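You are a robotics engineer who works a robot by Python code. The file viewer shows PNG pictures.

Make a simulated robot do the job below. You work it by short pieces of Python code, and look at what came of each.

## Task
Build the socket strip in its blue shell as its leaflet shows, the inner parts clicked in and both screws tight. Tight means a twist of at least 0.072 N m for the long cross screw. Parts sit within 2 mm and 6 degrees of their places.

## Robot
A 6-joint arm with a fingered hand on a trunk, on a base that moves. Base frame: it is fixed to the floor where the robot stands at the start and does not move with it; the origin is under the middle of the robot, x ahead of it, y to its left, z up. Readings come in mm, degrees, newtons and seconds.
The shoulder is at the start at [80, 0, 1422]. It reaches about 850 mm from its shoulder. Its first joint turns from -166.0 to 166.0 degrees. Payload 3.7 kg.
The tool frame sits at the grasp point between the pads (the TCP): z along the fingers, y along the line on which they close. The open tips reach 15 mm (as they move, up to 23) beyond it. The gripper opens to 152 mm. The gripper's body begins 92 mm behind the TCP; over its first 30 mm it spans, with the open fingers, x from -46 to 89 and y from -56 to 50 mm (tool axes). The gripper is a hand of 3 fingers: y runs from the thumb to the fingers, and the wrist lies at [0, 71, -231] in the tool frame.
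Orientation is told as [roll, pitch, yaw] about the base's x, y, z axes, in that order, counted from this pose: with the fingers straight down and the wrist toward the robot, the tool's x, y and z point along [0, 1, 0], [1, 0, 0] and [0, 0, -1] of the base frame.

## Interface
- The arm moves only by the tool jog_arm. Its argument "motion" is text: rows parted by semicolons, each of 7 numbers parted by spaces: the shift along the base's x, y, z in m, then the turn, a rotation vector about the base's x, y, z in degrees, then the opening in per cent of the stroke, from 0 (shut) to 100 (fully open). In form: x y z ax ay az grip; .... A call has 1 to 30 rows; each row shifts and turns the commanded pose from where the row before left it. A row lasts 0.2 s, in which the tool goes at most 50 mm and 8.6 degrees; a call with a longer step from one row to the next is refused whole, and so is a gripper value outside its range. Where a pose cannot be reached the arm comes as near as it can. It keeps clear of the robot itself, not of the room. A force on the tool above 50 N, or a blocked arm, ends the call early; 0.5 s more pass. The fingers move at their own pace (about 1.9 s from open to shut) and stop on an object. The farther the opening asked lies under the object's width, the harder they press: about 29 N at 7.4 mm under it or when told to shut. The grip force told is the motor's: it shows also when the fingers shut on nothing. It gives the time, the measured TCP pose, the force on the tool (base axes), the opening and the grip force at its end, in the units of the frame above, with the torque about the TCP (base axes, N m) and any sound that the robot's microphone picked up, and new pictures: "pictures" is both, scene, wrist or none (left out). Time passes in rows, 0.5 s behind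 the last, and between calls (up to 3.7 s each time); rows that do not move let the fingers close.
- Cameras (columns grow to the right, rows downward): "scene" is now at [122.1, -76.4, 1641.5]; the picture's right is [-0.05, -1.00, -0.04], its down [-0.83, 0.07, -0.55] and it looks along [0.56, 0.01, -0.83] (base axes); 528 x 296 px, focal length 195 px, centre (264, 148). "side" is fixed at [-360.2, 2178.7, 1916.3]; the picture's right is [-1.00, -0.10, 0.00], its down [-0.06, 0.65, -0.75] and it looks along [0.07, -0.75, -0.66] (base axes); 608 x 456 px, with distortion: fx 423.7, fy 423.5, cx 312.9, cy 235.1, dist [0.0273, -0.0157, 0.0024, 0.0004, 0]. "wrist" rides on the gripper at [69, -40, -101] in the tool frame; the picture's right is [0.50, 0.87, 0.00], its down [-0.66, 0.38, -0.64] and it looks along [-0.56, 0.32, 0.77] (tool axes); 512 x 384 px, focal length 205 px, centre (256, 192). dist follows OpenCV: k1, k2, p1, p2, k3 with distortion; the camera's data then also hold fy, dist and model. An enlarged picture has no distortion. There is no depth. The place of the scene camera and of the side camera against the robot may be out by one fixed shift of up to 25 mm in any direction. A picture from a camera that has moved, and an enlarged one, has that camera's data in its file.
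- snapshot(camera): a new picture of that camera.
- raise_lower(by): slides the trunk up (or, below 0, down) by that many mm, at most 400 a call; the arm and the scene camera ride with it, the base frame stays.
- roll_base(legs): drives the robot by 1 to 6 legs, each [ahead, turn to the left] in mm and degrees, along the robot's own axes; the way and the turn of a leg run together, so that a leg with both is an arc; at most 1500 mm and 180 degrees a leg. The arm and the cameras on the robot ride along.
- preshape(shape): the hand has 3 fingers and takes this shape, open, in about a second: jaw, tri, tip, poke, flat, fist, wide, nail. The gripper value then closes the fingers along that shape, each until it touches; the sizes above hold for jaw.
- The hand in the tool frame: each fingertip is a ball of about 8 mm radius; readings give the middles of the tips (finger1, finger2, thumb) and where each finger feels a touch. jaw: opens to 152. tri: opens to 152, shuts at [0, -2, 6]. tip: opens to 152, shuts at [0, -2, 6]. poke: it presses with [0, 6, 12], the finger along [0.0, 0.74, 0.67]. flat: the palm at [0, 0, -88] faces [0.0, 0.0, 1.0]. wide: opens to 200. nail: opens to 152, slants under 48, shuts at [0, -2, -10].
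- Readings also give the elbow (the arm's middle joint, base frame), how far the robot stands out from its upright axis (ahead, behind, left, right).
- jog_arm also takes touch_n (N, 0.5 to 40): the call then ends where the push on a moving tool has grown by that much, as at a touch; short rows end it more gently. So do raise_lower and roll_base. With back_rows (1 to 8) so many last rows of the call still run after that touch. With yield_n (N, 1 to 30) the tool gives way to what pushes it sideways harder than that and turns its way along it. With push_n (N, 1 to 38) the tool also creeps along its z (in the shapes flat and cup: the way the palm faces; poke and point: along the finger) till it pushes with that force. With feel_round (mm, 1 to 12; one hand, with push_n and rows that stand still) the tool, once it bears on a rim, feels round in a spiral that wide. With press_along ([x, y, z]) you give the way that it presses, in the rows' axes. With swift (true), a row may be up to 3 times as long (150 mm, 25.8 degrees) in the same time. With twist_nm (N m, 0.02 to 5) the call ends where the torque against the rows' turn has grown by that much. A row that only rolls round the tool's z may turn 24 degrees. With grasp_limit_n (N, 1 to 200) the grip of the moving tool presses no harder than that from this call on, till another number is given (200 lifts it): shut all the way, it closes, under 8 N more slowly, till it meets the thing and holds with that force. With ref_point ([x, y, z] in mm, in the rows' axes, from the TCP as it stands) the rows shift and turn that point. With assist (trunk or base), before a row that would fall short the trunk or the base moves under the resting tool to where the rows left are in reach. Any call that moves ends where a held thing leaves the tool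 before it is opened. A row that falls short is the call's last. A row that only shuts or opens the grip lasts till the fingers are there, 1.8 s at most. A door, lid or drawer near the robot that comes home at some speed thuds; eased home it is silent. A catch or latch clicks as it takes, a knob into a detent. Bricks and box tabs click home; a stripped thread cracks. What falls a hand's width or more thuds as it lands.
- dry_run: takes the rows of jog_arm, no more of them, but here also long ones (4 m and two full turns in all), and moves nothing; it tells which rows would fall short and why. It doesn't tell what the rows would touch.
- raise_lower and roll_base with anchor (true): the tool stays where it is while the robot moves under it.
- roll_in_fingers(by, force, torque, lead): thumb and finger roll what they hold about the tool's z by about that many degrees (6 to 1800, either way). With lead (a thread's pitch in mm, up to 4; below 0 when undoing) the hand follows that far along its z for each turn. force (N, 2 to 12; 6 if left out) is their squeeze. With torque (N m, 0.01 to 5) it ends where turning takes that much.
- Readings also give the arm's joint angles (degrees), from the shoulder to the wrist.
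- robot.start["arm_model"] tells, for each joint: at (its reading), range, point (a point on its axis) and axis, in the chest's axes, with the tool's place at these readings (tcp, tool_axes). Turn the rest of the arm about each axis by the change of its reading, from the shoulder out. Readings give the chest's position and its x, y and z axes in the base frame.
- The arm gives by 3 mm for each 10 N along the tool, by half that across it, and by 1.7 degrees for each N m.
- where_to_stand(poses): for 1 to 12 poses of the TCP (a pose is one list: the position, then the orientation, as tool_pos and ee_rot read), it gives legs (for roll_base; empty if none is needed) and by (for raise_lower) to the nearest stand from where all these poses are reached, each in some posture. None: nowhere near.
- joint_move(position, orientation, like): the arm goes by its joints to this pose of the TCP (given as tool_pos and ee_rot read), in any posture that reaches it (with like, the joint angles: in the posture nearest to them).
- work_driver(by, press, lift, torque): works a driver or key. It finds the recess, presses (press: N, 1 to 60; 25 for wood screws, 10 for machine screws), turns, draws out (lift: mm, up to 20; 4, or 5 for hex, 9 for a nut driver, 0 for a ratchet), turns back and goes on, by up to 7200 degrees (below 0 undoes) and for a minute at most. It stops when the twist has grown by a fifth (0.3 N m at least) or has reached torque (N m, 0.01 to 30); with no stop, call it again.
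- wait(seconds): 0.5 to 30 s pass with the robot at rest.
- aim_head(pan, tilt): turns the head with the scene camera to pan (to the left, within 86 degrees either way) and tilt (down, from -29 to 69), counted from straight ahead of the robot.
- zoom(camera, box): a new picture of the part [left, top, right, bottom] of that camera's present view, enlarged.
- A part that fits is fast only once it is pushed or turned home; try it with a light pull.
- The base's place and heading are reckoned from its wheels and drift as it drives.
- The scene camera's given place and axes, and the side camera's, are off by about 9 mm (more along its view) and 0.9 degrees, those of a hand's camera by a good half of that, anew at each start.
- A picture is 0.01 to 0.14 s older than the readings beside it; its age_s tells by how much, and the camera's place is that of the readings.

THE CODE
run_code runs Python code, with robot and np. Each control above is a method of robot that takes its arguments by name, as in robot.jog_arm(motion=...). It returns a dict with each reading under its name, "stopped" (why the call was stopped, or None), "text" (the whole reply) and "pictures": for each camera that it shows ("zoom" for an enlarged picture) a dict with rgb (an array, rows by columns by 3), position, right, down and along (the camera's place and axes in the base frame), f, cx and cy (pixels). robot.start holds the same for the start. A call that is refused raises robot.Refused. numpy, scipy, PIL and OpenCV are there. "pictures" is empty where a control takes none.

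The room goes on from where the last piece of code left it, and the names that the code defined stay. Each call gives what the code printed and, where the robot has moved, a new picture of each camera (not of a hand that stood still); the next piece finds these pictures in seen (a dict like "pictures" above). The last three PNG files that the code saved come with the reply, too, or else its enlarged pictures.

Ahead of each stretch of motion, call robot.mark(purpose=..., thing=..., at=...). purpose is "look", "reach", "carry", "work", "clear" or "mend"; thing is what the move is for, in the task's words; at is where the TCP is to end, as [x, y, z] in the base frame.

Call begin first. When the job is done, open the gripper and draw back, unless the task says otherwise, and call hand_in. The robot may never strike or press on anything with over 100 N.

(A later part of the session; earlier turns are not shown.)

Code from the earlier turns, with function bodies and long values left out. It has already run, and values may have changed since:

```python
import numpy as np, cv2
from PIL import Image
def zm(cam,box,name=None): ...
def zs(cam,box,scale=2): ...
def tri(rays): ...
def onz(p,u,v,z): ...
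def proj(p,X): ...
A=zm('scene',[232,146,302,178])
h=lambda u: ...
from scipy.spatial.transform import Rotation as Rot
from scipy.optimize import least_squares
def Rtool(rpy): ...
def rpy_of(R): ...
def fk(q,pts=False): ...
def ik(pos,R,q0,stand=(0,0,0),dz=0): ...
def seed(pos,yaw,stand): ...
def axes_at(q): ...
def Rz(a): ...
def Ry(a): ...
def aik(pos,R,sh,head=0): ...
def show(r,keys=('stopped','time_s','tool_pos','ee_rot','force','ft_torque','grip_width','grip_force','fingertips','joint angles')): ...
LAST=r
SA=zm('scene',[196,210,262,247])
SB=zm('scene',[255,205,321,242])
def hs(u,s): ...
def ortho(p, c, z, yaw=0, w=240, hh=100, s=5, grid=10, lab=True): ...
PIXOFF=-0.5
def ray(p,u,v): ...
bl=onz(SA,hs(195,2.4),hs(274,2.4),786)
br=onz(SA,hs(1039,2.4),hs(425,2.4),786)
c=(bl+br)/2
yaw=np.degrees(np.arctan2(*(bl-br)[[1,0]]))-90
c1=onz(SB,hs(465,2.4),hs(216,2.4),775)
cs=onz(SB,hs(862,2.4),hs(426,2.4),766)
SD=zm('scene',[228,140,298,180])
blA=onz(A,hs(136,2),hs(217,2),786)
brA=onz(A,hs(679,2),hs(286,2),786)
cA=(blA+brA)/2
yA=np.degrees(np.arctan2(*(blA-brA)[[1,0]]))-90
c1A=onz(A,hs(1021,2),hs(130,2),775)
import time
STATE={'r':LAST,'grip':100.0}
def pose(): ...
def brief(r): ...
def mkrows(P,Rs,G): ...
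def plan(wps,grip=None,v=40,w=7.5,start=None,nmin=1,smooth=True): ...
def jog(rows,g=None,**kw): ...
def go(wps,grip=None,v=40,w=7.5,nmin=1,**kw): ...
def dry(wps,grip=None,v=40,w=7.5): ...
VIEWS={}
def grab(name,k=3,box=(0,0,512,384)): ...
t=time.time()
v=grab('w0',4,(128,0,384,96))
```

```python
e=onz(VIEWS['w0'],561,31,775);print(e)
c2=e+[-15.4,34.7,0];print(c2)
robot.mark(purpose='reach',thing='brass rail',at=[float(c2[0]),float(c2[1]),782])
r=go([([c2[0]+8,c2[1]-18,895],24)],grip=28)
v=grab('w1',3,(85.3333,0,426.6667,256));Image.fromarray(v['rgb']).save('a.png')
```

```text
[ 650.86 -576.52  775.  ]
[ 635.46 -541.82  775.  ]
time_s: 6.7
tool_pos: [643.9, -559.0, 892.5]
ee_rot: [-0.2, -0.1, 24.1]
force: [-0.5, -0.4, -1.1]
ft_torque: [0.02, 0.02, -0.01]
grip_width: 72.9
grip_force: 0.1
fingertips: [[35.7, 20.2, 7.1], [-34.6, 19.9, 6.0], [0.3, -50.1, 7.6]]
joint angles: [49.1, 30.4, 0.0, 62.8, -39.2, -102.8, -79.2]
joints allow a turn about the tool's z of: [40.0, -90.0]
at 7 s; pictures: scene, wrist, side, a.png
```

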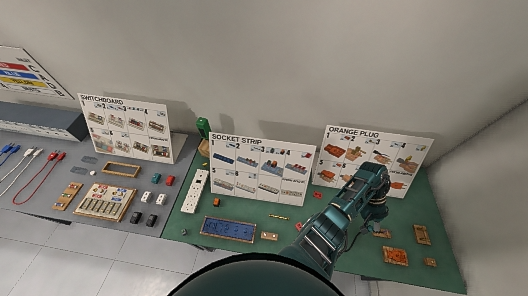

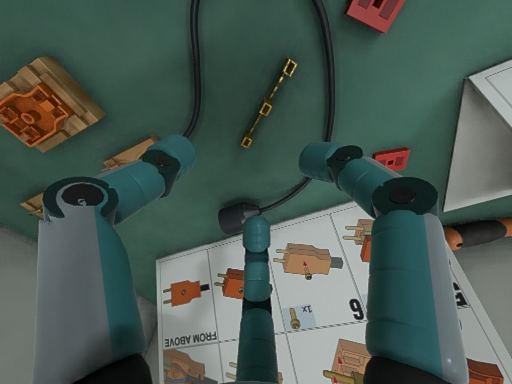

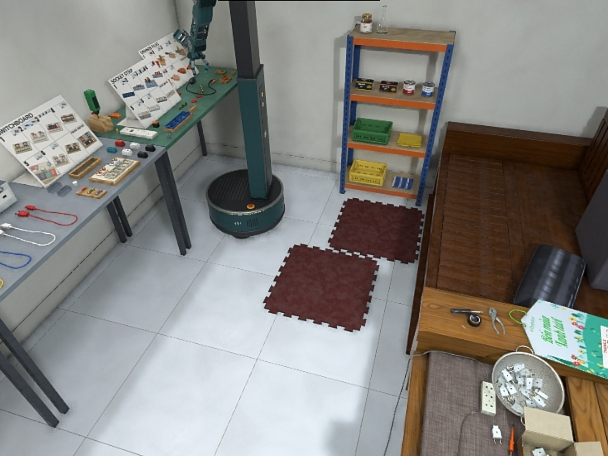

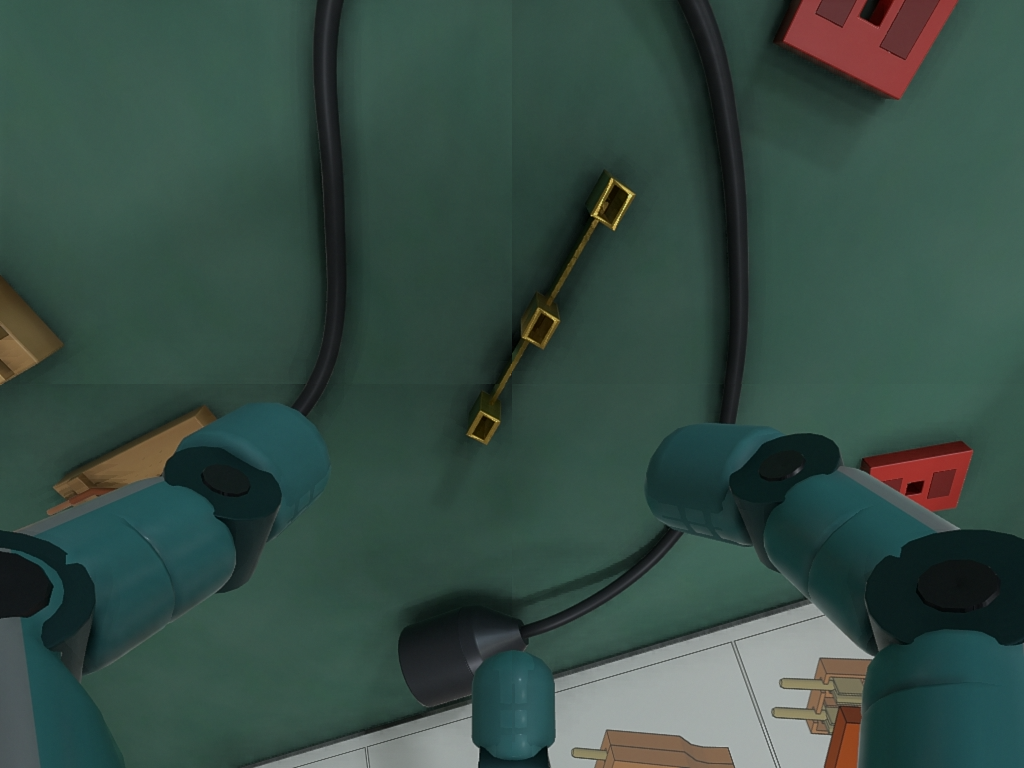

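```python
s=robot.snapshot(camera='wrist');print(s.keys());print(s['text']);print({a:b for a,b in s['pictures']['wrist'].items() if a!='rgb'})
print({a:b for a,b in VIEWS['w1'].items() if a!='rgb'})
print({a:b for a,b in seen['wrist'].items() if a!='rgb'})
```

```text
dict_keys(['stopped', 'text', 'taken', 'pictures'])
taken
{'position': array([ 578.8, -511.1,  994.9]), 'right': array([ 0.59,  0.81, -0.  ]), 'down': array([ 0.62, -0.45,  0.65]), 'along': array([ 0.52, -0.38, -0.76]), 'f': 205.0, 'cx': 256.0, 'cy': 192.0, 'age_s': 0.017}
{'position': array([ 579. , -511.2,  994.7]), 'right': array([ 0.59,  0.81, -0.  ]), 'down': array([ 0.62, -0.45,  0.65]), 'along': array([ 0.52, -0.38, -0.76]), 'f': 614.7, 'cx': 512.0, 'cy': 575.9, 'age_s': 0.024, 'tp': array([ 643.9, -559. ,  892.5]), 'tR': array([[-0.41,  0.91,  0.  ],
       [ 0.91,  0.41, -0.  ],
       [-0.  ,  0.  , -1.  ]]), 'tips': [[35.7, 20.2, 7.1], [-34.6, 19.9, 6.0], [0.3, -50.1, 7.6]]}
{'position': array([ 579. , -511.5,  994.6]), 'right': array([ 0.59,  0.81, -0.  ]), 'down': array([ 0.62, -0.45,  0.65]), 'along': array([ 0.52, -0.38, -0.76]), 'f': 205.0, 'cx': 256.0, 'cy': 192.0, 'age_s': 0.017}
at 7 s; pictures: none, as the robot has not moved
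```

```python
def camrel(v):
    Rc=np.c_[v['right'],v['down'],v['along']]
    return v['tR'].T@(v['position']-v['tp']), v['tR'].T@Rc
for k,v in VIEWS.items(): print(k,camrel(v)[0],camrel(v)[1].T.round(4).ravel().tolist())
v=grab('w1',6,(213.3333,32,384,224));Image.fromarray(v['rgb']).save('a.png');print(v['position'],v['f'],v['cx'],v['cy'])
Image.fromarray(robot.snapshot(camera='wrist')['pictures']['wrist']['rgb']).save('b.png')
```

```text
w0 [  69.59  -40.15 -100.52] [0.5005, 0.8657, -0.0017, -0.6633, 0.382, -0.6434, -0.5564, 0.3233, 0.7655]
w1 [  69.78  -39.55 -102.51] [0.5001, 0.866, 0.0005, -0.6617, 0.3825, -0.6448, -0.5587, 0.3222, 0.7643]
Traceback (most recent call last):
  File "code20", line 6, in <module>
    v=grab('w1',6,(213.3333,32,384,224));Image.fromarray(v['rgb']).save('a.png');print(v['position'],v['f'],v['cx'],v['cy'])
  File "code17", line 61, in grab
    assert abs(z['f']-first['f'])<1 and abs(z['cx']-(first['cx']-512*i))<0.6 and abs(z['cy']-(first['cy']-384*j))<0.6,(z['f'],z['cx'],z['cy'],first['cx'],first['cy'],i,j)
           ^^^^^^^^^^^^^^^^^^^^^^^^^^^^^^^^^^^^^^^^^^^^^^^^^^^^^^^^^^^^^^^^^^^^^^^^^^^^^^^^^^^^^^^^^^^^^^^^^^^^^^^^^^
AssertionError: (1229.7, -256.1, 960.0, 256.0, 959.4, 1, 0)
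at 7 s; pictures: 045_zoom.png, 046_zoom.png
```

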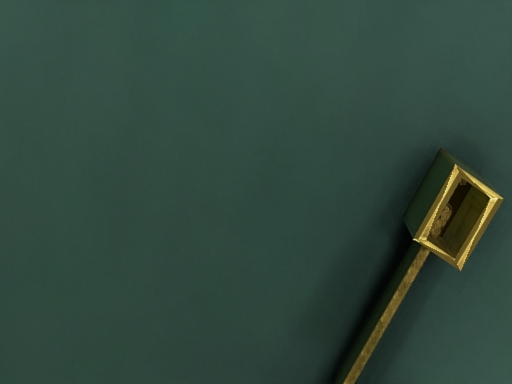

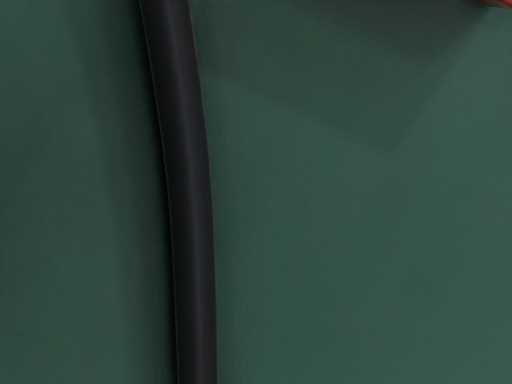

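```python
def grab(name,k=4,box=(0,0,512,384),cam='wrist'):
    W0,H0={'wrist':(512,384),'scene':(528,296),'side':(608,456)}[cam]
    l,t,r_,b=box; tw,th=W0/k,H0/k
    nx,ny=int(np.ceil((r_-l)/tw-1e-3)),int(np.ceil((b-t)/th-1e-3))
    l=min(l,W0-nx*tw);t=min(t,H0-ny*th)
    img=np.zeros((H0*ny,W0*nx,3),np.uint8);first=None
    for j in range(ny):
        for i in range(nx):
            z=robot.zoom(camera=cam,box=[l+i*tw,t+j*th,min(W0,l+(i+1)*tw),min(H0,t+(j+1)*th)])['pictures']['zoom']
            if first is None: first=z
            sc=z['f']/first['f']
            M=np.array([[sc,0,z['cx']-sc*(first['cx']-W0*i)],[0,sc,z['cy']-sc*(first['cy']-H0*j)]])
            img[H0*j:H0*(j+1),W0*i:W0*(i+1)]=cv2.warpAffine(z['rgb'],M,(W0,H0),flags=cv2.INTER_CUBIC|cv2.WARP_INVERSE_MAP,borderMode=cv2.BORDER_REPLICATE)
    v=dict(first);v['rgb']=img;v['tp'],v['tR']=pose();v['tips']=STATE['r']['fingertips'];VIEWS[name]=v;return v
def save(im,name='a.png',s=1):
    if s!=1: im=cv2.resize(im,None,fx=s,fy=s,interpolation=cv2.INTER_CUBIC if s>1 else cv2.INTER_AREA)
    Image.fromarray(im).save(name)
VIEWS['w1old']=VIEWS['w1']
v=grab('w1',4,(192,32,448,224));save(v['rgb']);print(v['position'],v['f'],v['cx'],v['cy'])
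e0=ray(VIEWS['w0'],561,31);e1=ray(VIEWS['w1old'],483,427);print(tri([e0,e1]))
for z in (755,765,775):
    P=[onz(VIEWS['w1old'],*uv,z) for uv in ((613,201),(541,326),(483,427))];print(z,P,np.linalg.norm(P[0]-P[2]),np.degrees(np.arctan2(*(P[0]-P[2])[[1,0]]))-90)
```

```text
[ 578.8 -511.1  994.9] 819.8 256.0 640.0
(array([ 650.55, -576.8 ,  803.15]), [1.4, 1.4])
755 [array([ 629.84, -505.97,  755.  ]), array([ 649.68, -548.72,  755.  ]), array([ 669.92, -592.17,  755.  ])] 95.06154069649246 24.939958694309652
765 [array([ 627.71, -506.19,  765.  ]), array([ 646.73, -547.15,  765.  ]), array([ 666.13, -588.79,  765.  ])] 91.09568584891238 24.939958694309652
775 [array([ 625.59, -506.41,  775.  ]), array([ 643.78, -545.59,  775.  ]), array([ 662.33, -585.41,  775.  ])] 87.12983100133246 24.939958694309624
at 7 s; pictures: a.png
```

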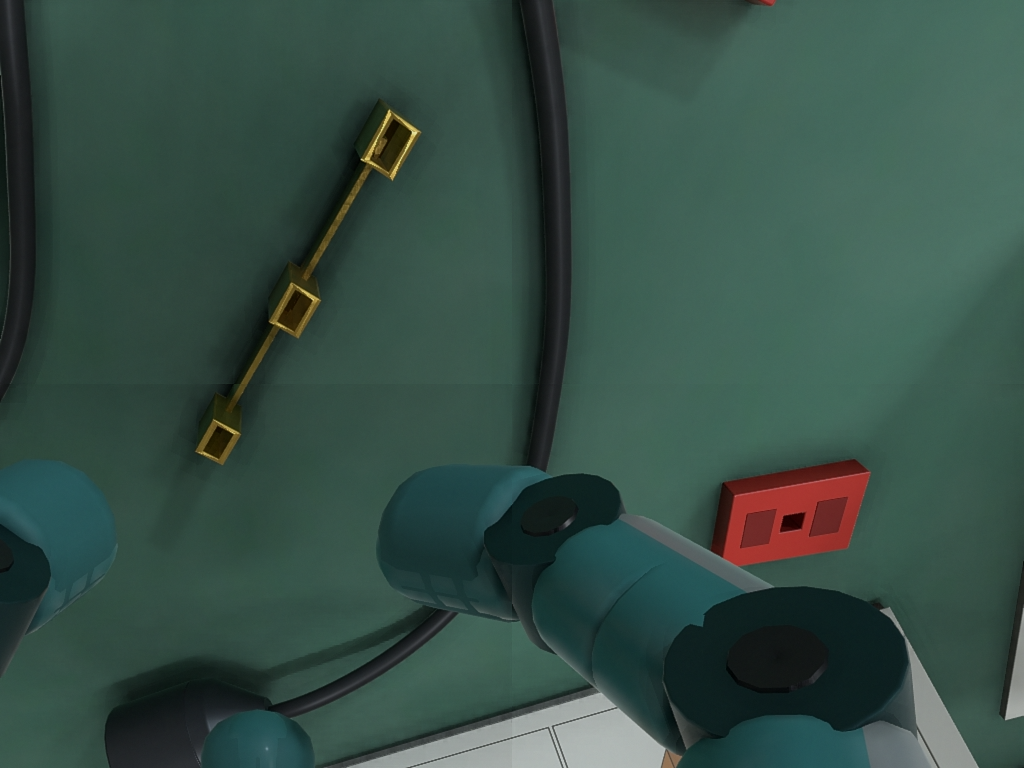

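```python
P=[onz(VIEWS['w1'],*uv,803) for uv in ((391,144),(296,309),(219,442))];print(P,np.linalg.norm(P[0]-P[2]),np.degrees(np.arctan2(*(P[0]-P[2])[[1,0]]))-90)
c2=P[1]
rows,Y,g=plan([([c2[0],c2[1],832],24.9)],grip=17,v=22)
rows+=['0 0 0 0 0 0 17']*2
r=jog(rows)
v=grab('w2',4,(128,64,384,256));save(v['rgb']);print(camrel(v)[0])
```

```text
[array([ 620.14, -507.27,  803.  ]), array([ 635.95, -541.25,  803.  ]), array([ 651.91, -575.76,  803.  ])] 75.49685966639198 24.888455524015825
time_s: 8.5
tool_pos: [638.2, -541.0, 834.4]
ee_rot: [0.1, 0.3, 24.7]
force: [-0.3, -0.1, 0.3]
mean force: [-0.39, 0.1, -0.47]
ft_torque: [-0.03, 0.0, 0.01]
grip_width: 25.3
grip_force: 0.0
fingertips: [[17.2, 10.1, 5.7], [-17.8, 9.4, 6.1], [0.4, -20.9, 6.2]]
joint angles: [48.0, 29.3, 0.0, 51.4, -38.3, -93.7, -71.1]
joints allow a turn about the tool's z of: [40.0, -90.0]
[  70.17  -39.99 -101.17]
at 9 s; pictures: scene, wrist, side, a.png
```

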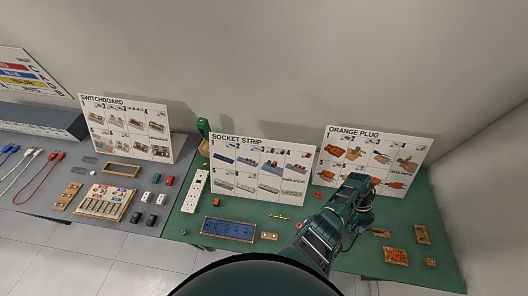

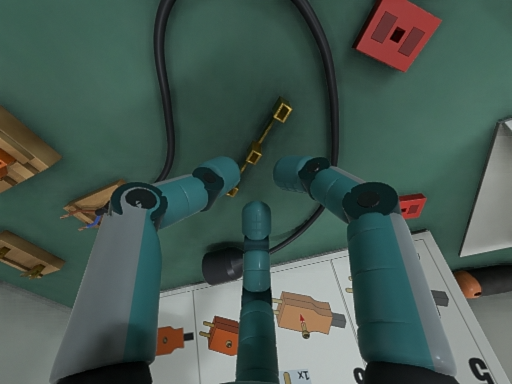

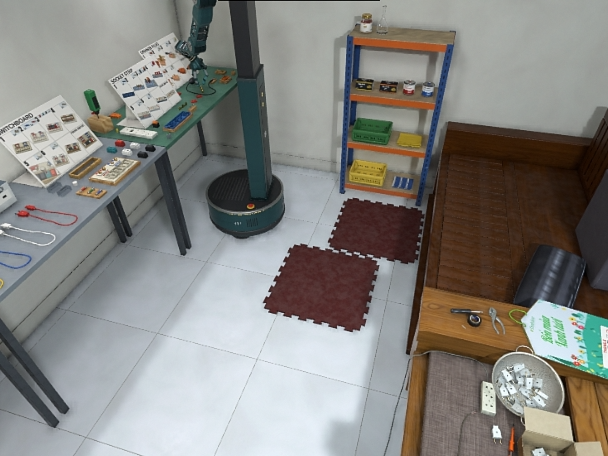

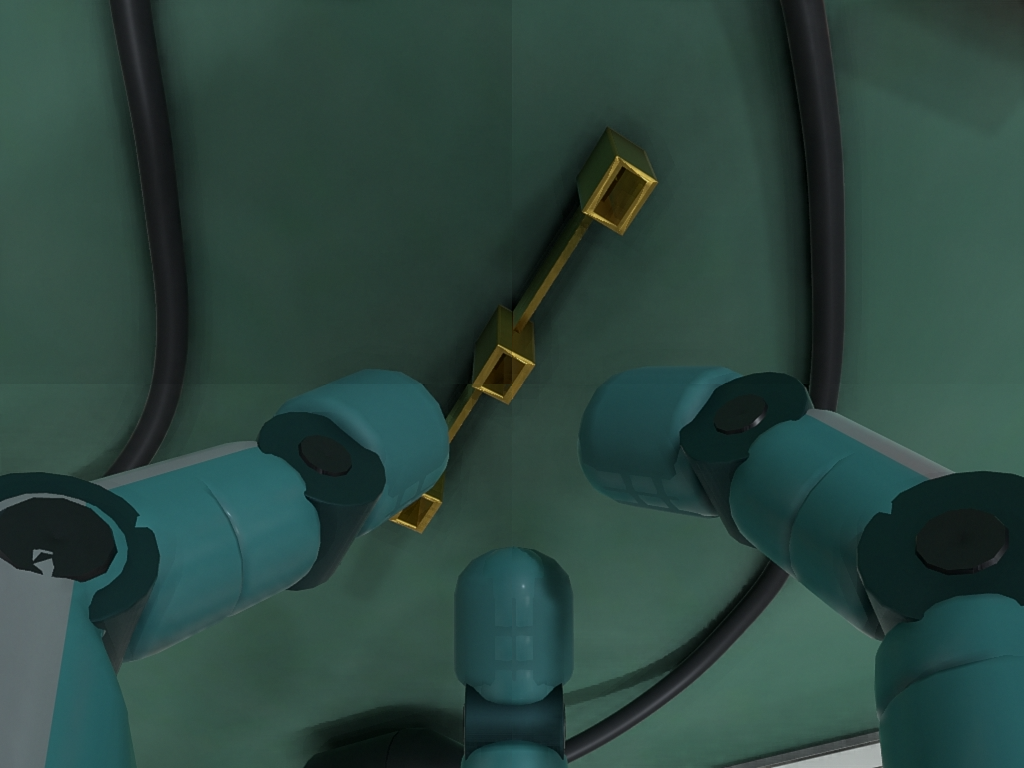

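```python
v=grab('w2',8,(192,96,320,240));print(v['position'],camrel(v)[0])
CP0=np.array([69.3,-40,-101.]); 
CR0=np.array([[0.5,0.866025,0],[-0.6623,0.38238,-0.6443],[0,0,0]]);CR0[1]/=np.linalg.norm(CR0[1]);CR0[2]=np.cross(CR0[0],CR0[1]);CR0=CR0.T;print(CR0.T)
def toolcam(v,cp=None,cr=None):
    cp=CP0 if cp is None else cp; cr=CR0 if cr is None else cr
    d=dict(v);d['position']=cp;d['right'],d['down'],d['along']=cr.T;return d
def pj(p,X): return proj(p,X)+PIXOFF
def drawball(im,p,c,rad,col=(255,255,0)):
    d=np.array(c)-p['position'];L=np.linalg.norm(d);d/=L;a=np.cross(d,[1,0.1,0]);a/=np.linalg.norm(a);b=np.cross(d,a)
    t=np.linspace(0,2*np.pi,80)[:,None];rr=rad*np.sqrt(1-(rad/L)**2)
    X=np.array(c)-d*rad*rad/L+rr*(np.cos(t)*a+np.sin(t)*b)
    cv2.polylines(im,[(pj(p,X)*16).astype(np.int32)],True,col,1,cv2.LINE_AA,4)
im=v['rgb'].copy()
for tp in v['tips']: drawball(im,toolcam(v),tp,8.3)
save(im)
```

```text
[ 573.1 -493.9  935.9] [  70.17  -39.99 -101.17]
[[ 0.5   0.87  0.  ]
 [-0.66  0.38 -0.64]
 [-0.56  0.32  0.76]]
at 9 s; pictures: a.png
```

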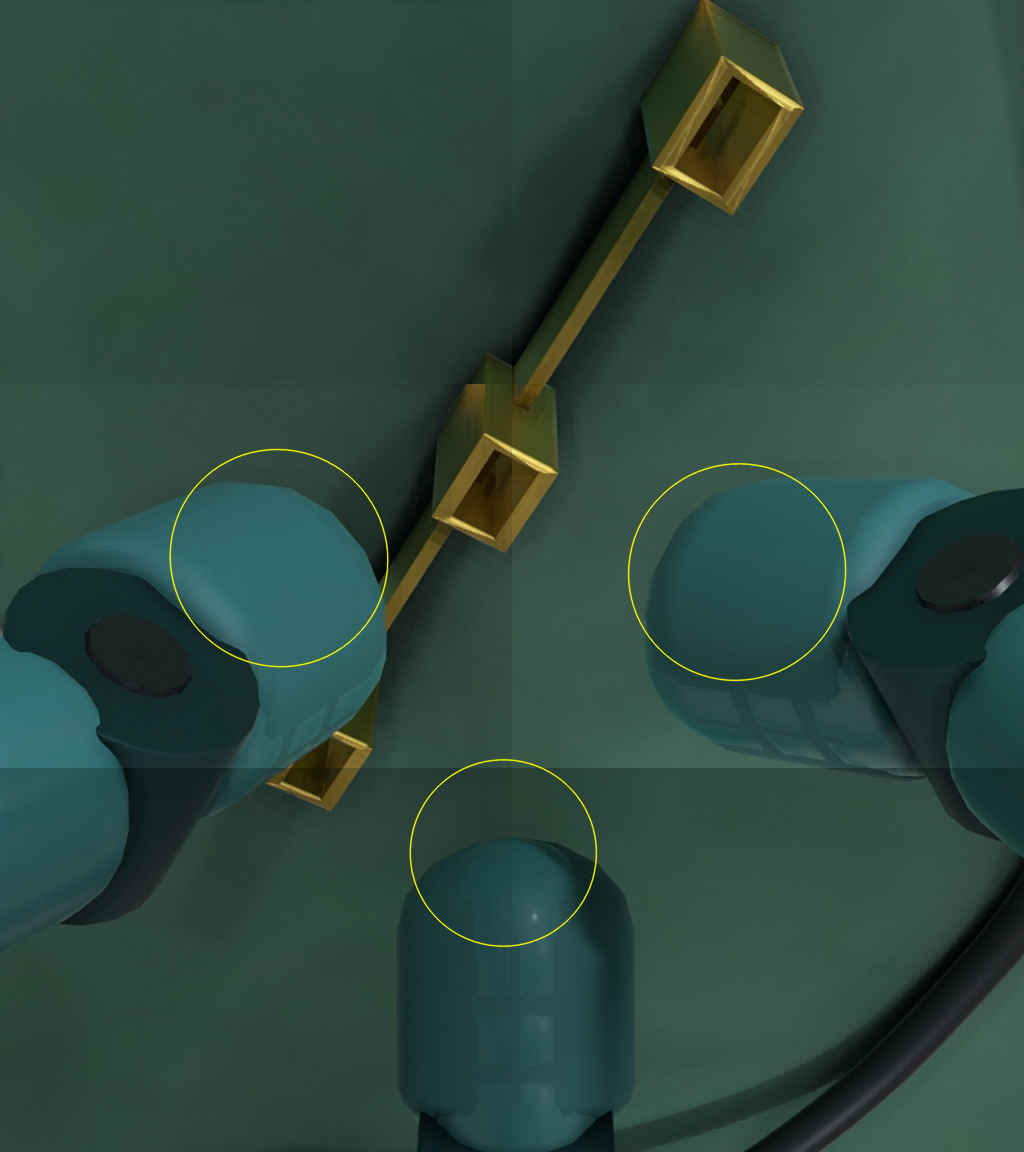

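```python
sp=zm('side',[170,55,222,94]);save(sp['rgb'],'a.png',2)
v2=grab('w2f',2);im=v2['rgb'].copy()
for tp in v2['tips']: drawball(im,toolcam(v2),tp,8.3)
save(im,'b.png')
im=robot.start['pictures']['wrist']['rgb'].copy();im=cv2.resize(im,None,fx=2,fy=2,interpolation=cv2.INTER_CUBIC)
p=dict(robot.start['pictures']['wrist']);p.update(f=410,cx=512,cy=384)
for tp in robot.start['fingertips']: drawball(im,toolcam(p),tp,8.3)
save(im,'c.png')
```

```text
at 9 s; pictures: a.png, b.png, c.png
```

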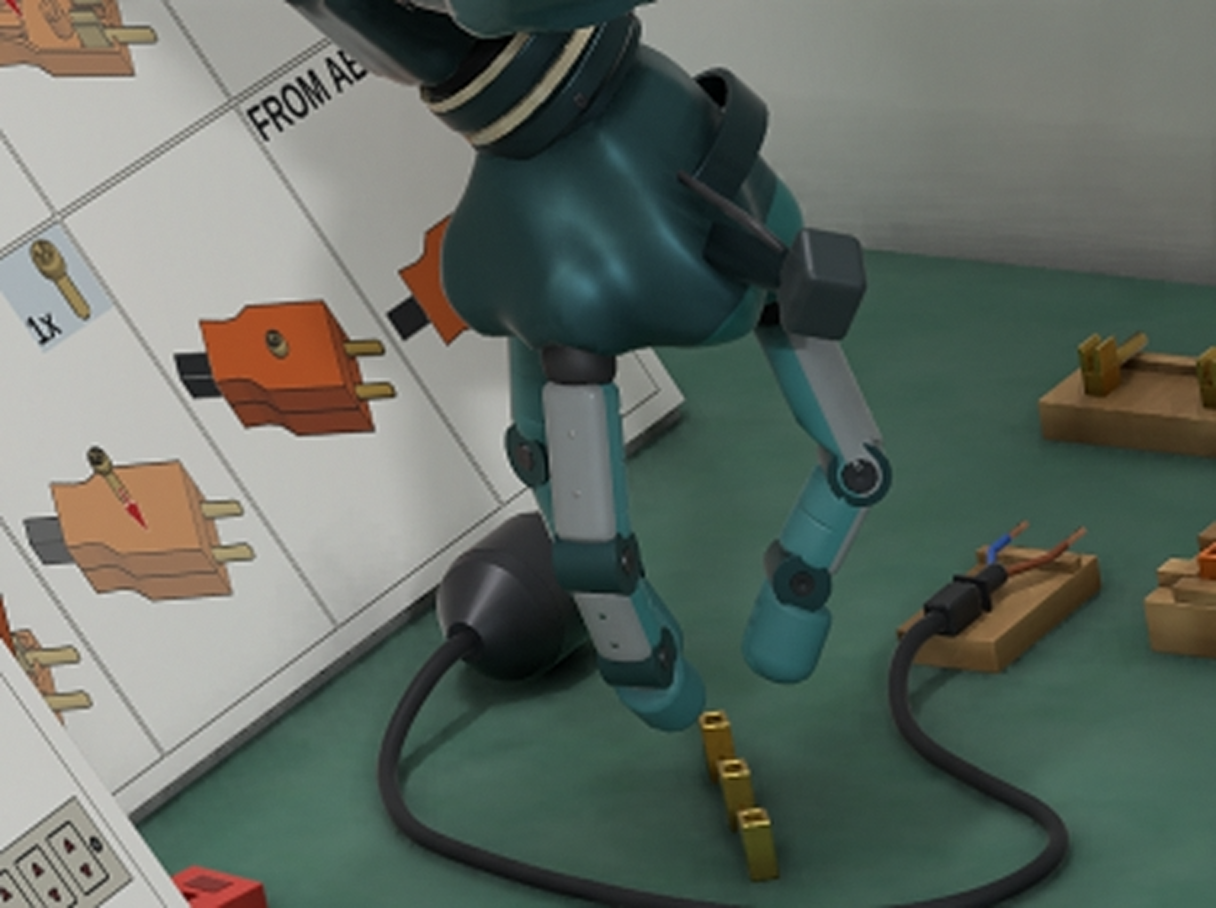

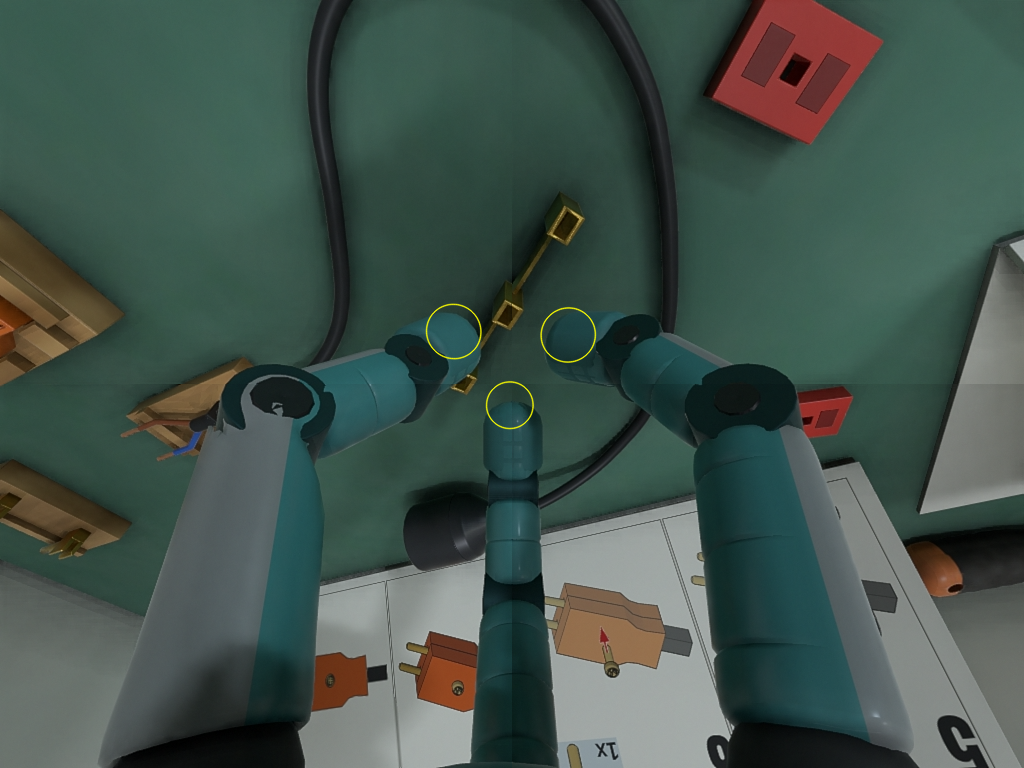

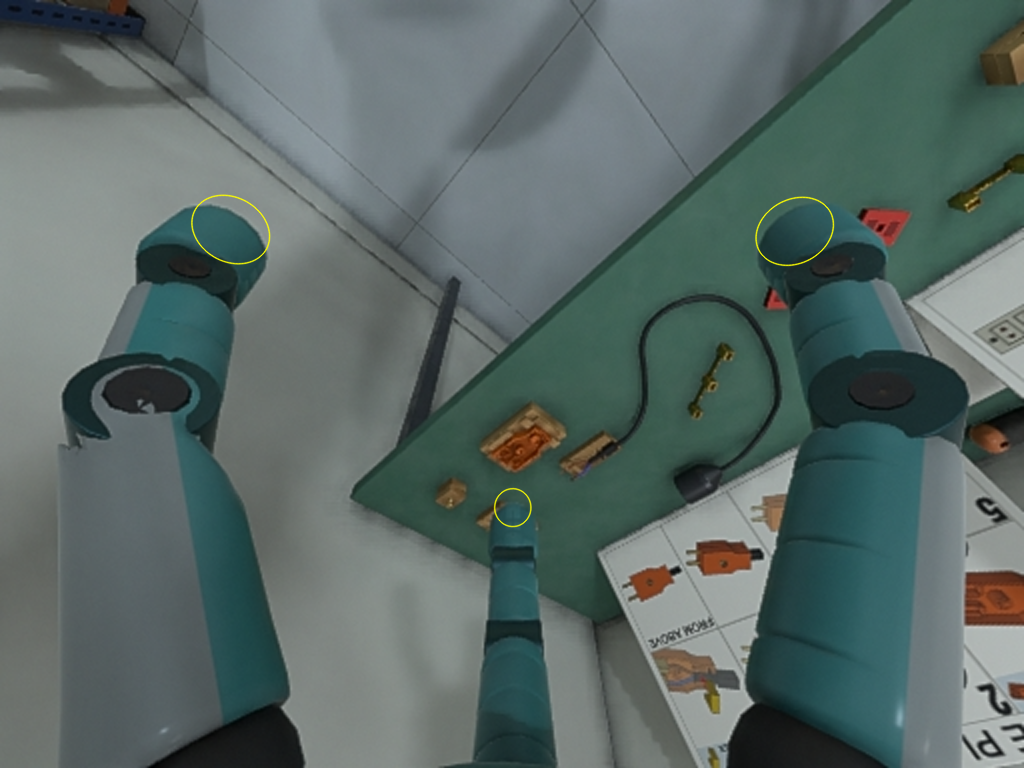

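```python
v=VIEWS['w2']
c8=[onz(v,*uv,803) for uv in ((729,134),(495,493))];print(c8)
print(tri([ray(VIEWS['w1'],391,144),ray(v,729,134)]),tri([ray(VIEWS['w1'],296,309),ray(v,495,493)]))
def up(p,s):
    q=dict(p);q['rgb']=cv2.resize(p['rgb'],None,fx=s,fy=s,interpolation=cv2.INTER_CUBIC);q['f']=p['f']*s;q['cx']=p['cx']*s;q['cy']=p['cy']*s;q.pop('fy',None);return q
sp=up(zm('side',[190,72,214,90]),2)
save(sp['rgb'],'b.png')
print(pj(sp,np.array(P)))
```

```text
[array([ 619.52, -506.38,  803.  ]), array([ 635.32, -540.77,  803.  ])]
(array([ 621.53, -507.05,  796.97]), [0.1, 0.1]) (array([ 636.77, -541.76,  800.04]), [0.1, 0.1])
[[709.72 660.32]
 [683.5  595.83]
 [657.84 531.57]]
at 9 s; pictures: b.png
```

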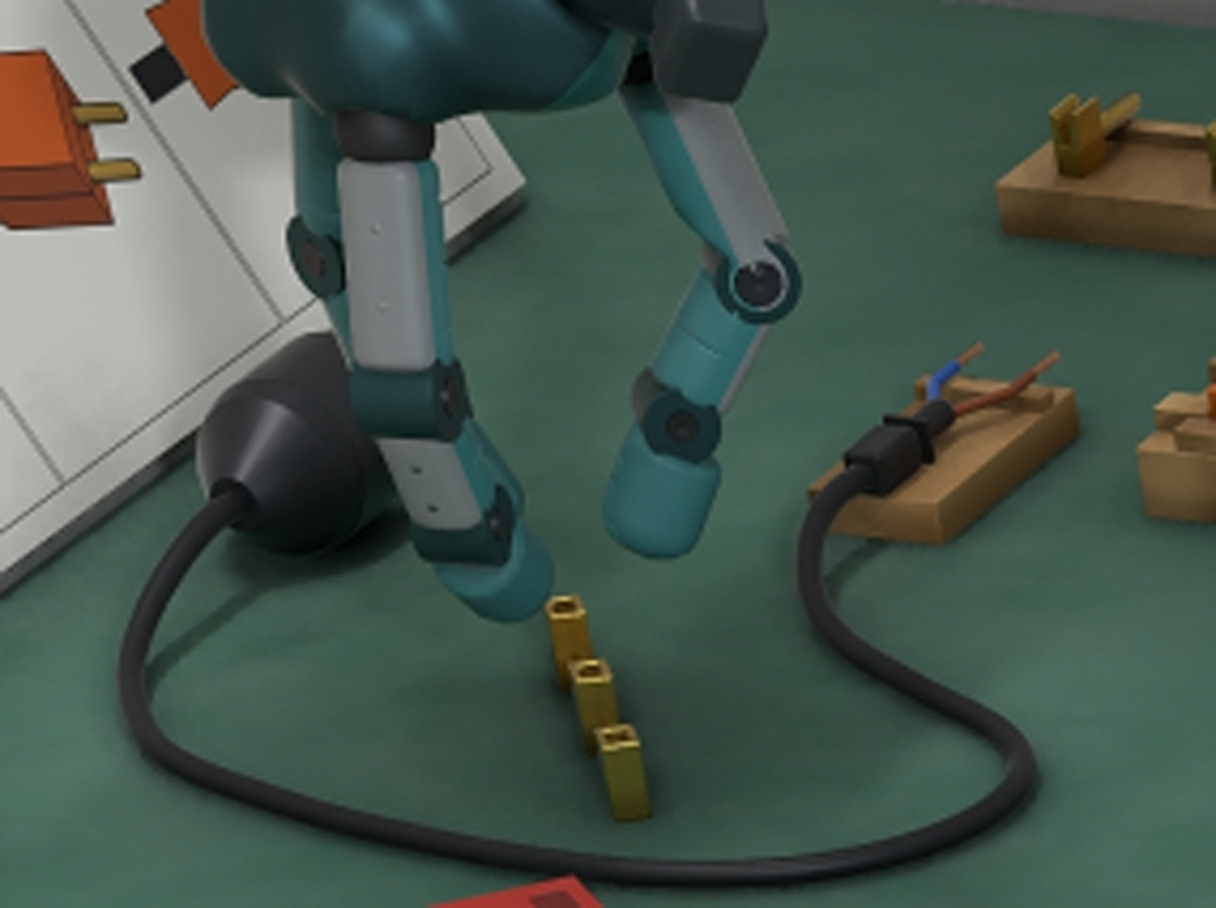

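```python
mid=np.array([636.0,-541.2,801.5])
off=np.array([591,669])-pj(sp,mid);sp2=dict(sp);sp2['cx']+=off[0];sp2['cy']+=off[1]
im=sp['rgb'].copy();tp_,tR_=pose()
for tp in v['tips']: drawball(im,sp2,tp_+tR_@np.array(tp),8.3)
for X in (tp_+tR_@CP0,tp_): drawball(im,sp2,X,1.5,(255,0,0))
save(im,'a.png')
d=mid-sp['position'];print(d/np.linalg.norm(d),sp['f']/np.dot(d,sp['along']),tR_.T@d/np.linalg.norm(d))
```

```text
[ 0.32 -0.88 -0.36] 4.6167910595552355 [-0.93 -0.07  0.36]
at 9 s; pictures: a.png
```

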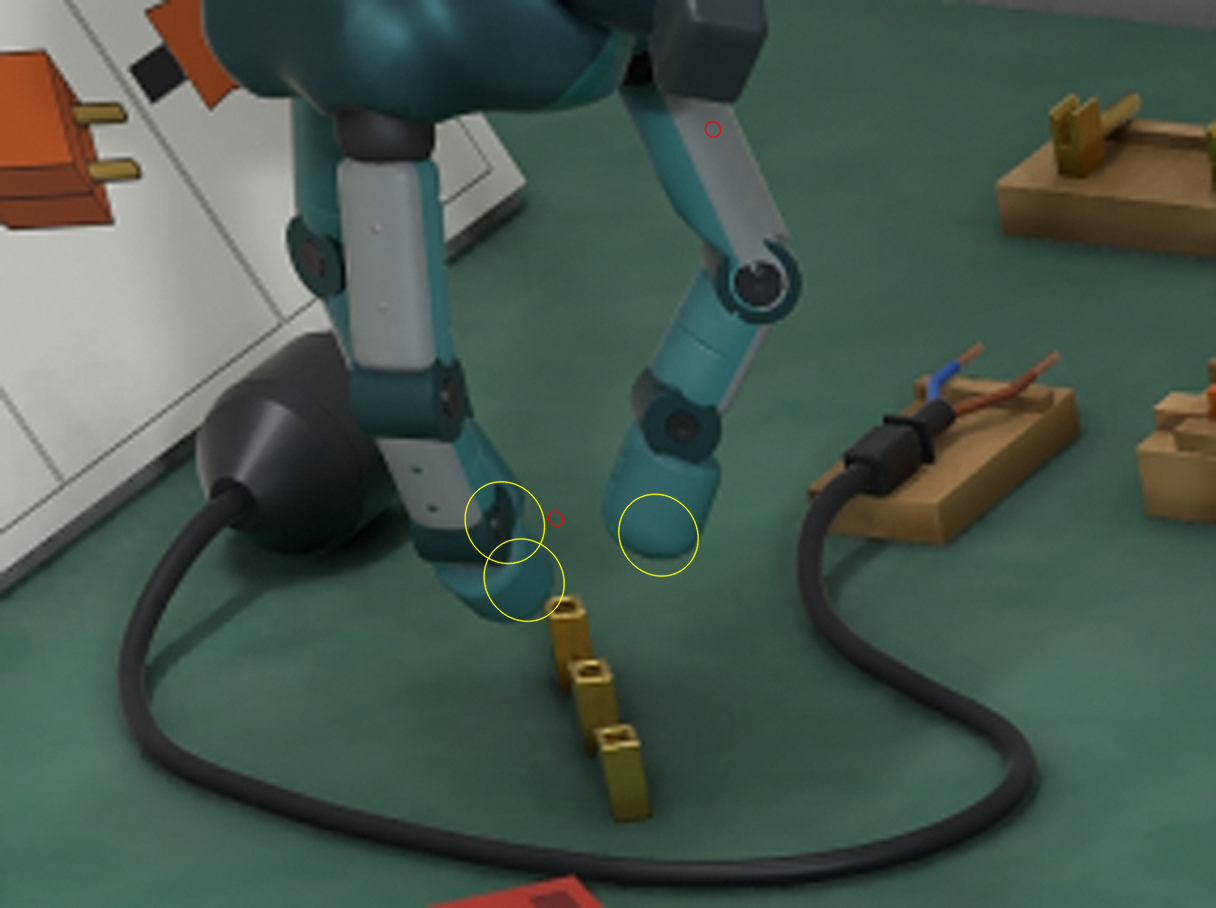

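```python
v=VIEWS['w2'];tc=toolcam(v)
tc4=dict(tc);tc4.update(f=819.8,cx=512,cy=512)
# side camera in the tool frame
st=dict(sp);st['position']=tR_.T@(sp['position']-tp_);st['right'],st['down'],st['along']=[tR_.T@sp[k] for k in('right','down','along')]
o=[ray(tc,729,134),ray(tc,495,493),ray(tc4,415,512),ray(tc,138,655),ray(tc,968,572),ray(tc4,55,538),ray(tc4,961,541)]
su=np.array([(619,735),(591,669),(565,605),(683,426),(497,521),(759,284),(450,397)],float)
def model(x): return np.array([a+b*t for (a,b),t in zip(o,x[:7])])
def res(x,pitch):
    X=model(x);e=(pj(st,X)+x[7:9]-su).ravel()/4.6
    return np.r_[e,3*(np.linalg.norm(X[0]-X[1])-pitch),3*(np.linalg.norm(X[2]-X[1])-pitch),(X[0,2]-X[2,2])*1.0,(X[0,2]+X[2,2]-2*X[1,2])]
for pitch in (37.7,38):
    s=least_squares(res,[140,150,170,110,110,80,80,0,0],args=(pitch,));X=model(s.x);print(s.fun.round(1));print(X)
    n1=np.array([0.5,-0.866,0]);print('thumb planes',X[3,0],X[5,0],'f1 planes',X[4]@n1,X[6]@n1)
    r1=np.array([0.866,0.5,0]);print('radial thumb',-X[3,1],-X[5,1],'f1',X[4]@r1,X[6]@r1)
save(grab('w2b',8,(224,192,288,336))['rgb'][:, :],'a.png')
```

```text
[-0.8 -0.3 -0.3 -0.1 -0.4 -0.5  0.1  0.   1.1  0.6 -0.1  0.   0.3  0.3  0.1  0.5  0.6 -0.4]
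[[ 38.52  -2.23  31.34]
 [  0.79  -2.21  31.22]
 [-37.08  -2.01  30.74]
 [  6.39 -30.09 -19.76]
 [ 34.38  13.2  -14.52]
 [  8.32 -50.5  -48.11]
 [ 46.6   19.83 -46.28]]
thumb planes 6.390219571583714 8.316401711927128 f1 planes 5.760999688083263 6.125826036961441
radial thumb 30.094537068274366 50.50208654706791 f1 36.372865289016275 50.26678280633972
[-0.7 -0.2 -0.3 -0.  -0.5 -0.4  0.2  0.   1.   0.6  0.2 -0.1  0.2  0.2 -0.1  0.4  0.4 -0.4]
[[ 38.38  -2.06  31.94]
 [  0.42  -2.    31.94]
 [-37.72  -1.78  31.53]
 [  5.89 -30.02 -19.11]
 [ 34.2   13.47 -14.07]
 [  7.54 -50.64 -47.44]
 [ 46.47  20.15 -45.98]]
thumb planes 5.8884698675427956 7.539680256201223 f1 planes 5.435066072988029 5.785774736671587
radial thumb 30.01553404107358 50.635847036445156 f1 36.35418558357702 50.32198087062828
at 9 s; pictures: a.png
```

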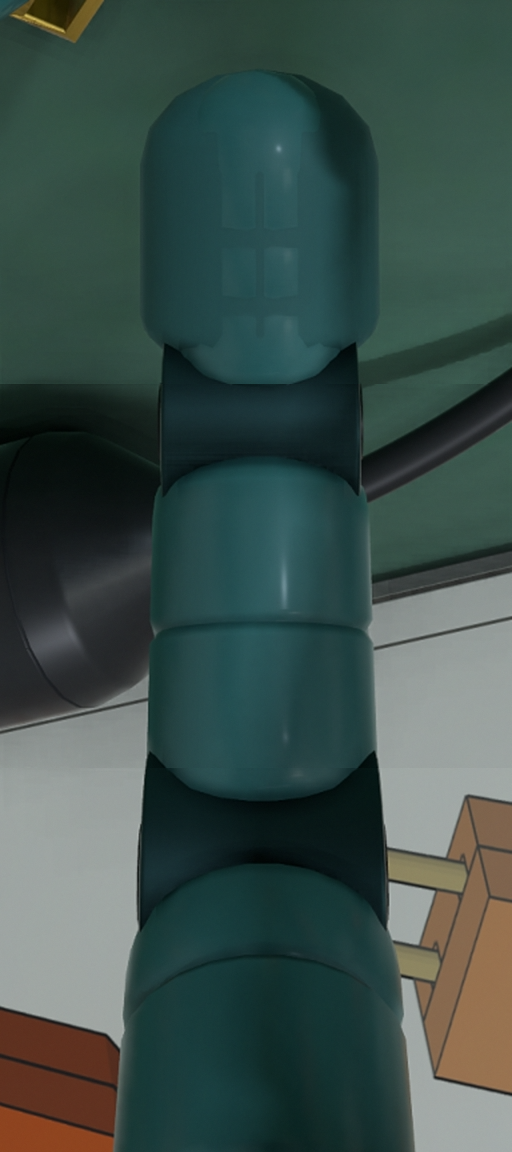

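```python
CP=CP0+np.array([2.9,-1.65,6.5]); CR=CR0.copy()
tp_,tR_=pose()
tgt=tp_+tR_@np.array([3.5,-2.25,0])+[0,0,-30.1]
rows,Y,g=plan([(tp_*0.0+tgt+[0,0,14],[0,0,24.8]),(tgt,[0,0,24.8])],v=8)
r=jog(rows,touch_n=3)
print(tgt)
v=grab('w3',8,(192,96,320,240));save(v['rgb']);print(camrel(v)[0])
sp=up(zm('side',[190,72,214,90]),2);save(sp['rgb'],'b.png')
```

```text
time_s: 10.3
tool_pos: [633.7, -539.1, 804.8]
ee_rot: [-0.3, -0.1, 25.2]
force: [-0.1, 0.3, -0.2]
ft_torque: [-0.01, 0.02, 0.0]
grip_width: 25.3
grip_force: 0.0
fingertips: [[17.2, 10.1, 5.7], [-18.0, 10.7, 6.0], [0.4, -20.9, 6.2]]
joint angles: [48.4, 30.8, 0.0, 41.9, -38.1, -86.5, -66.6]
joints allow a turn about the tool's z of: [20.0, -90.0]
[ 634.69 -538.76  804.32]
[  68.84  -39.68 -101.93]
at 10 s; pictures: scene, wrist, side, a.png, b.png
```

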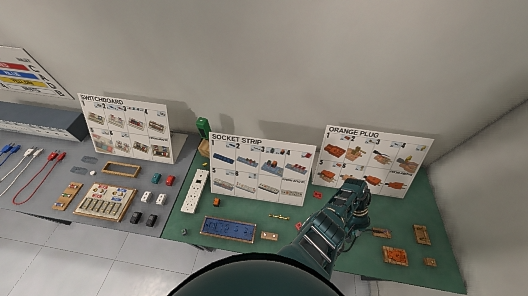

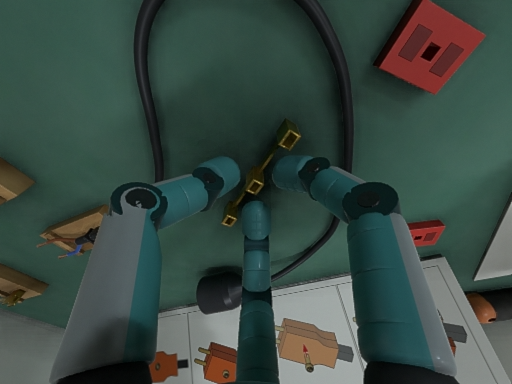

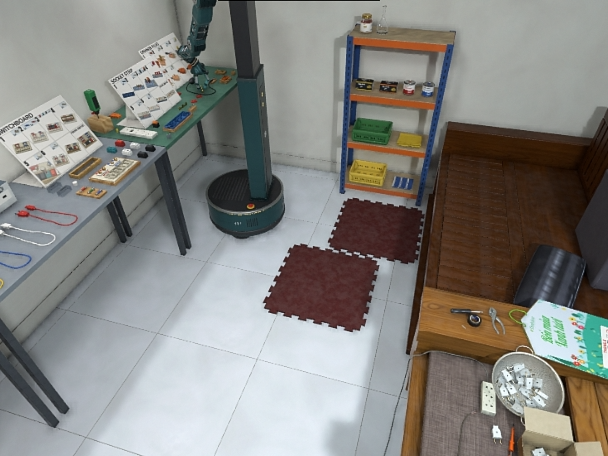

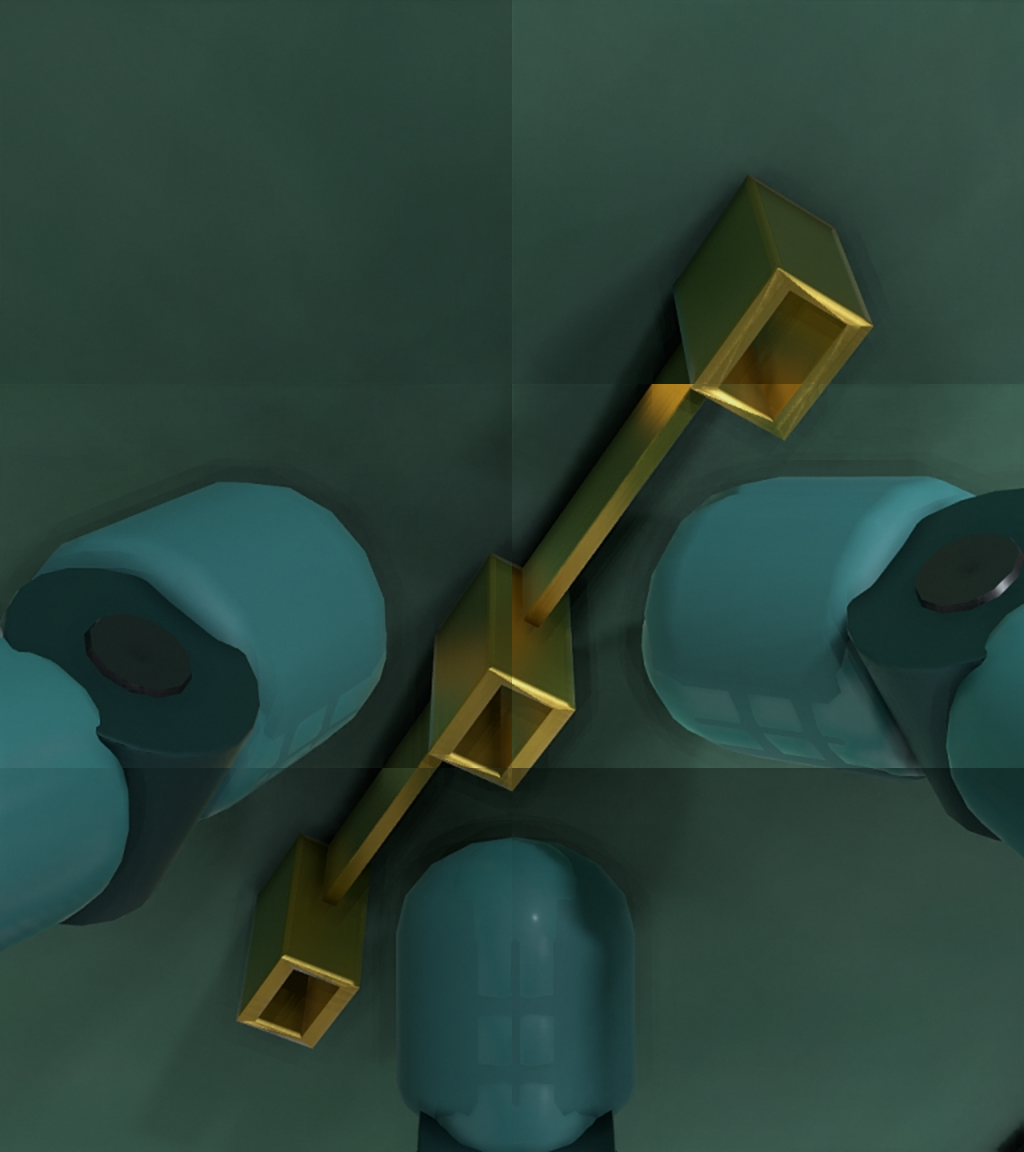

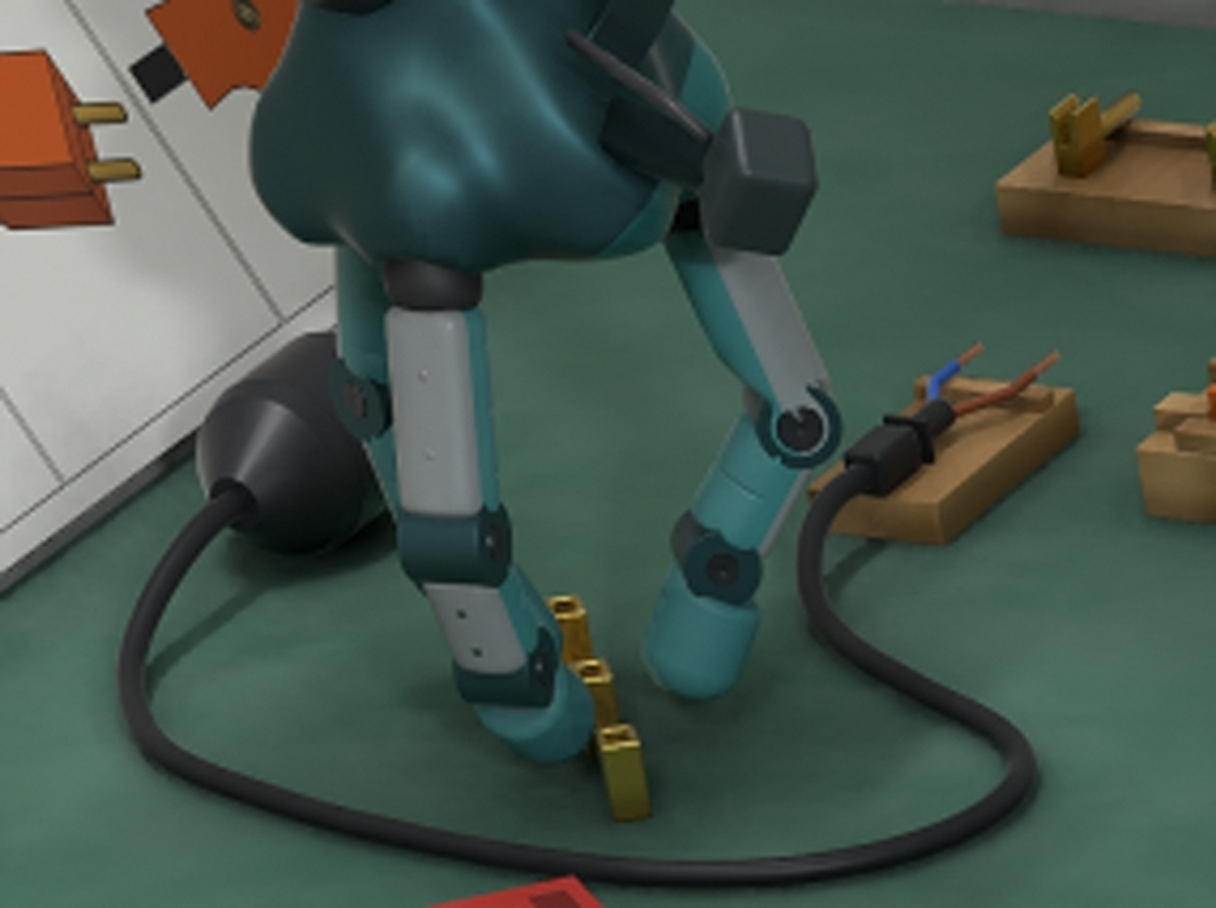

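```python
def tcam(v): return toolcam(v,CP,CR)
def fitpose(cam,M,uv,x0,fix=None,prior=None):
    M=np.array(M,float);uv=np.array(uv,float)
    def f(x):
        X=M@Rot.from_rotvec(x[3:6],degrees=True).as_matrix().T+x[:3]
        e=(pj(cam,X)-uv).ravel()
        if prior is not None: e=np.r_[e,(x-np.array(x0))*np.array(prior)]
        return e
    s=least_squares(f,np.array(x0,float),loss='soft_l1',f_scale=2)
    return s.x,np.sqrt((s.fun[:uv.size]**2).mean())
def railpts(a=5,b=4,p=38,H=16):
    top=[[c+sx*a,sy*b,0] for c in (p,0,-p) for sx,sy in ((1,-1),(1,1),(-1,1),(-1,-1))]
    bot=[[p+a,-b,H],[p+a,b,H],[p-a,-b,H],[a,-b,H],[-p+a,-b,H]]
    return np.array(top+bot,float)
uv3=[(779,267),(873,325),(785,439),(692,389),(492,667),(575,709),(512,791),(427,753),(284,956),(360,988),(313,1048),(237,1020),(750,176),(833,229),(674,290),(493,555),(301,836)]
def f(x):
    X=railpts(x[6],x[7],38,x[8])@Rot.from_rotvec(x[3:6],degrees=True).as_matrix().T+x[:3]
    return (pj(tcam(VIEWS['w3']),X)-np.array(uv3)).ravel()
s=least_squares(f,[0,0,8,0,0,0,5,4,16]);print(s.x,np.sqrt((s.fun**2).mean()))
RD=s.x[6:9]
uv2=[(722,56),(803,108),(732,214),(652,168),(485,433),(558,473),(504,552),(432,516),(371,748),(331,810),(707,-2),(779,44),(643,102),(487,354)]
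print(fitpose(tcam(VIEWS['w2']),railpts(RD[0],RD[1],38,RD[2])[[0,1,2,3,4,5,6,7,9,10,12,13,14,15]],uv2,[0,0,38,0,0,0]))
```

```text
[-0.64 -0.5   9.4  -0.08 -0.39  0.5   5.05  3.94 16.58] 0.8815830315504207
(array([ 2.71, -3.38, 39.29, -0.85, -0.26,  0.01]), np.float64(0.8703910898495725))
at 10 s; pictures: none, as the robot has not moved
```

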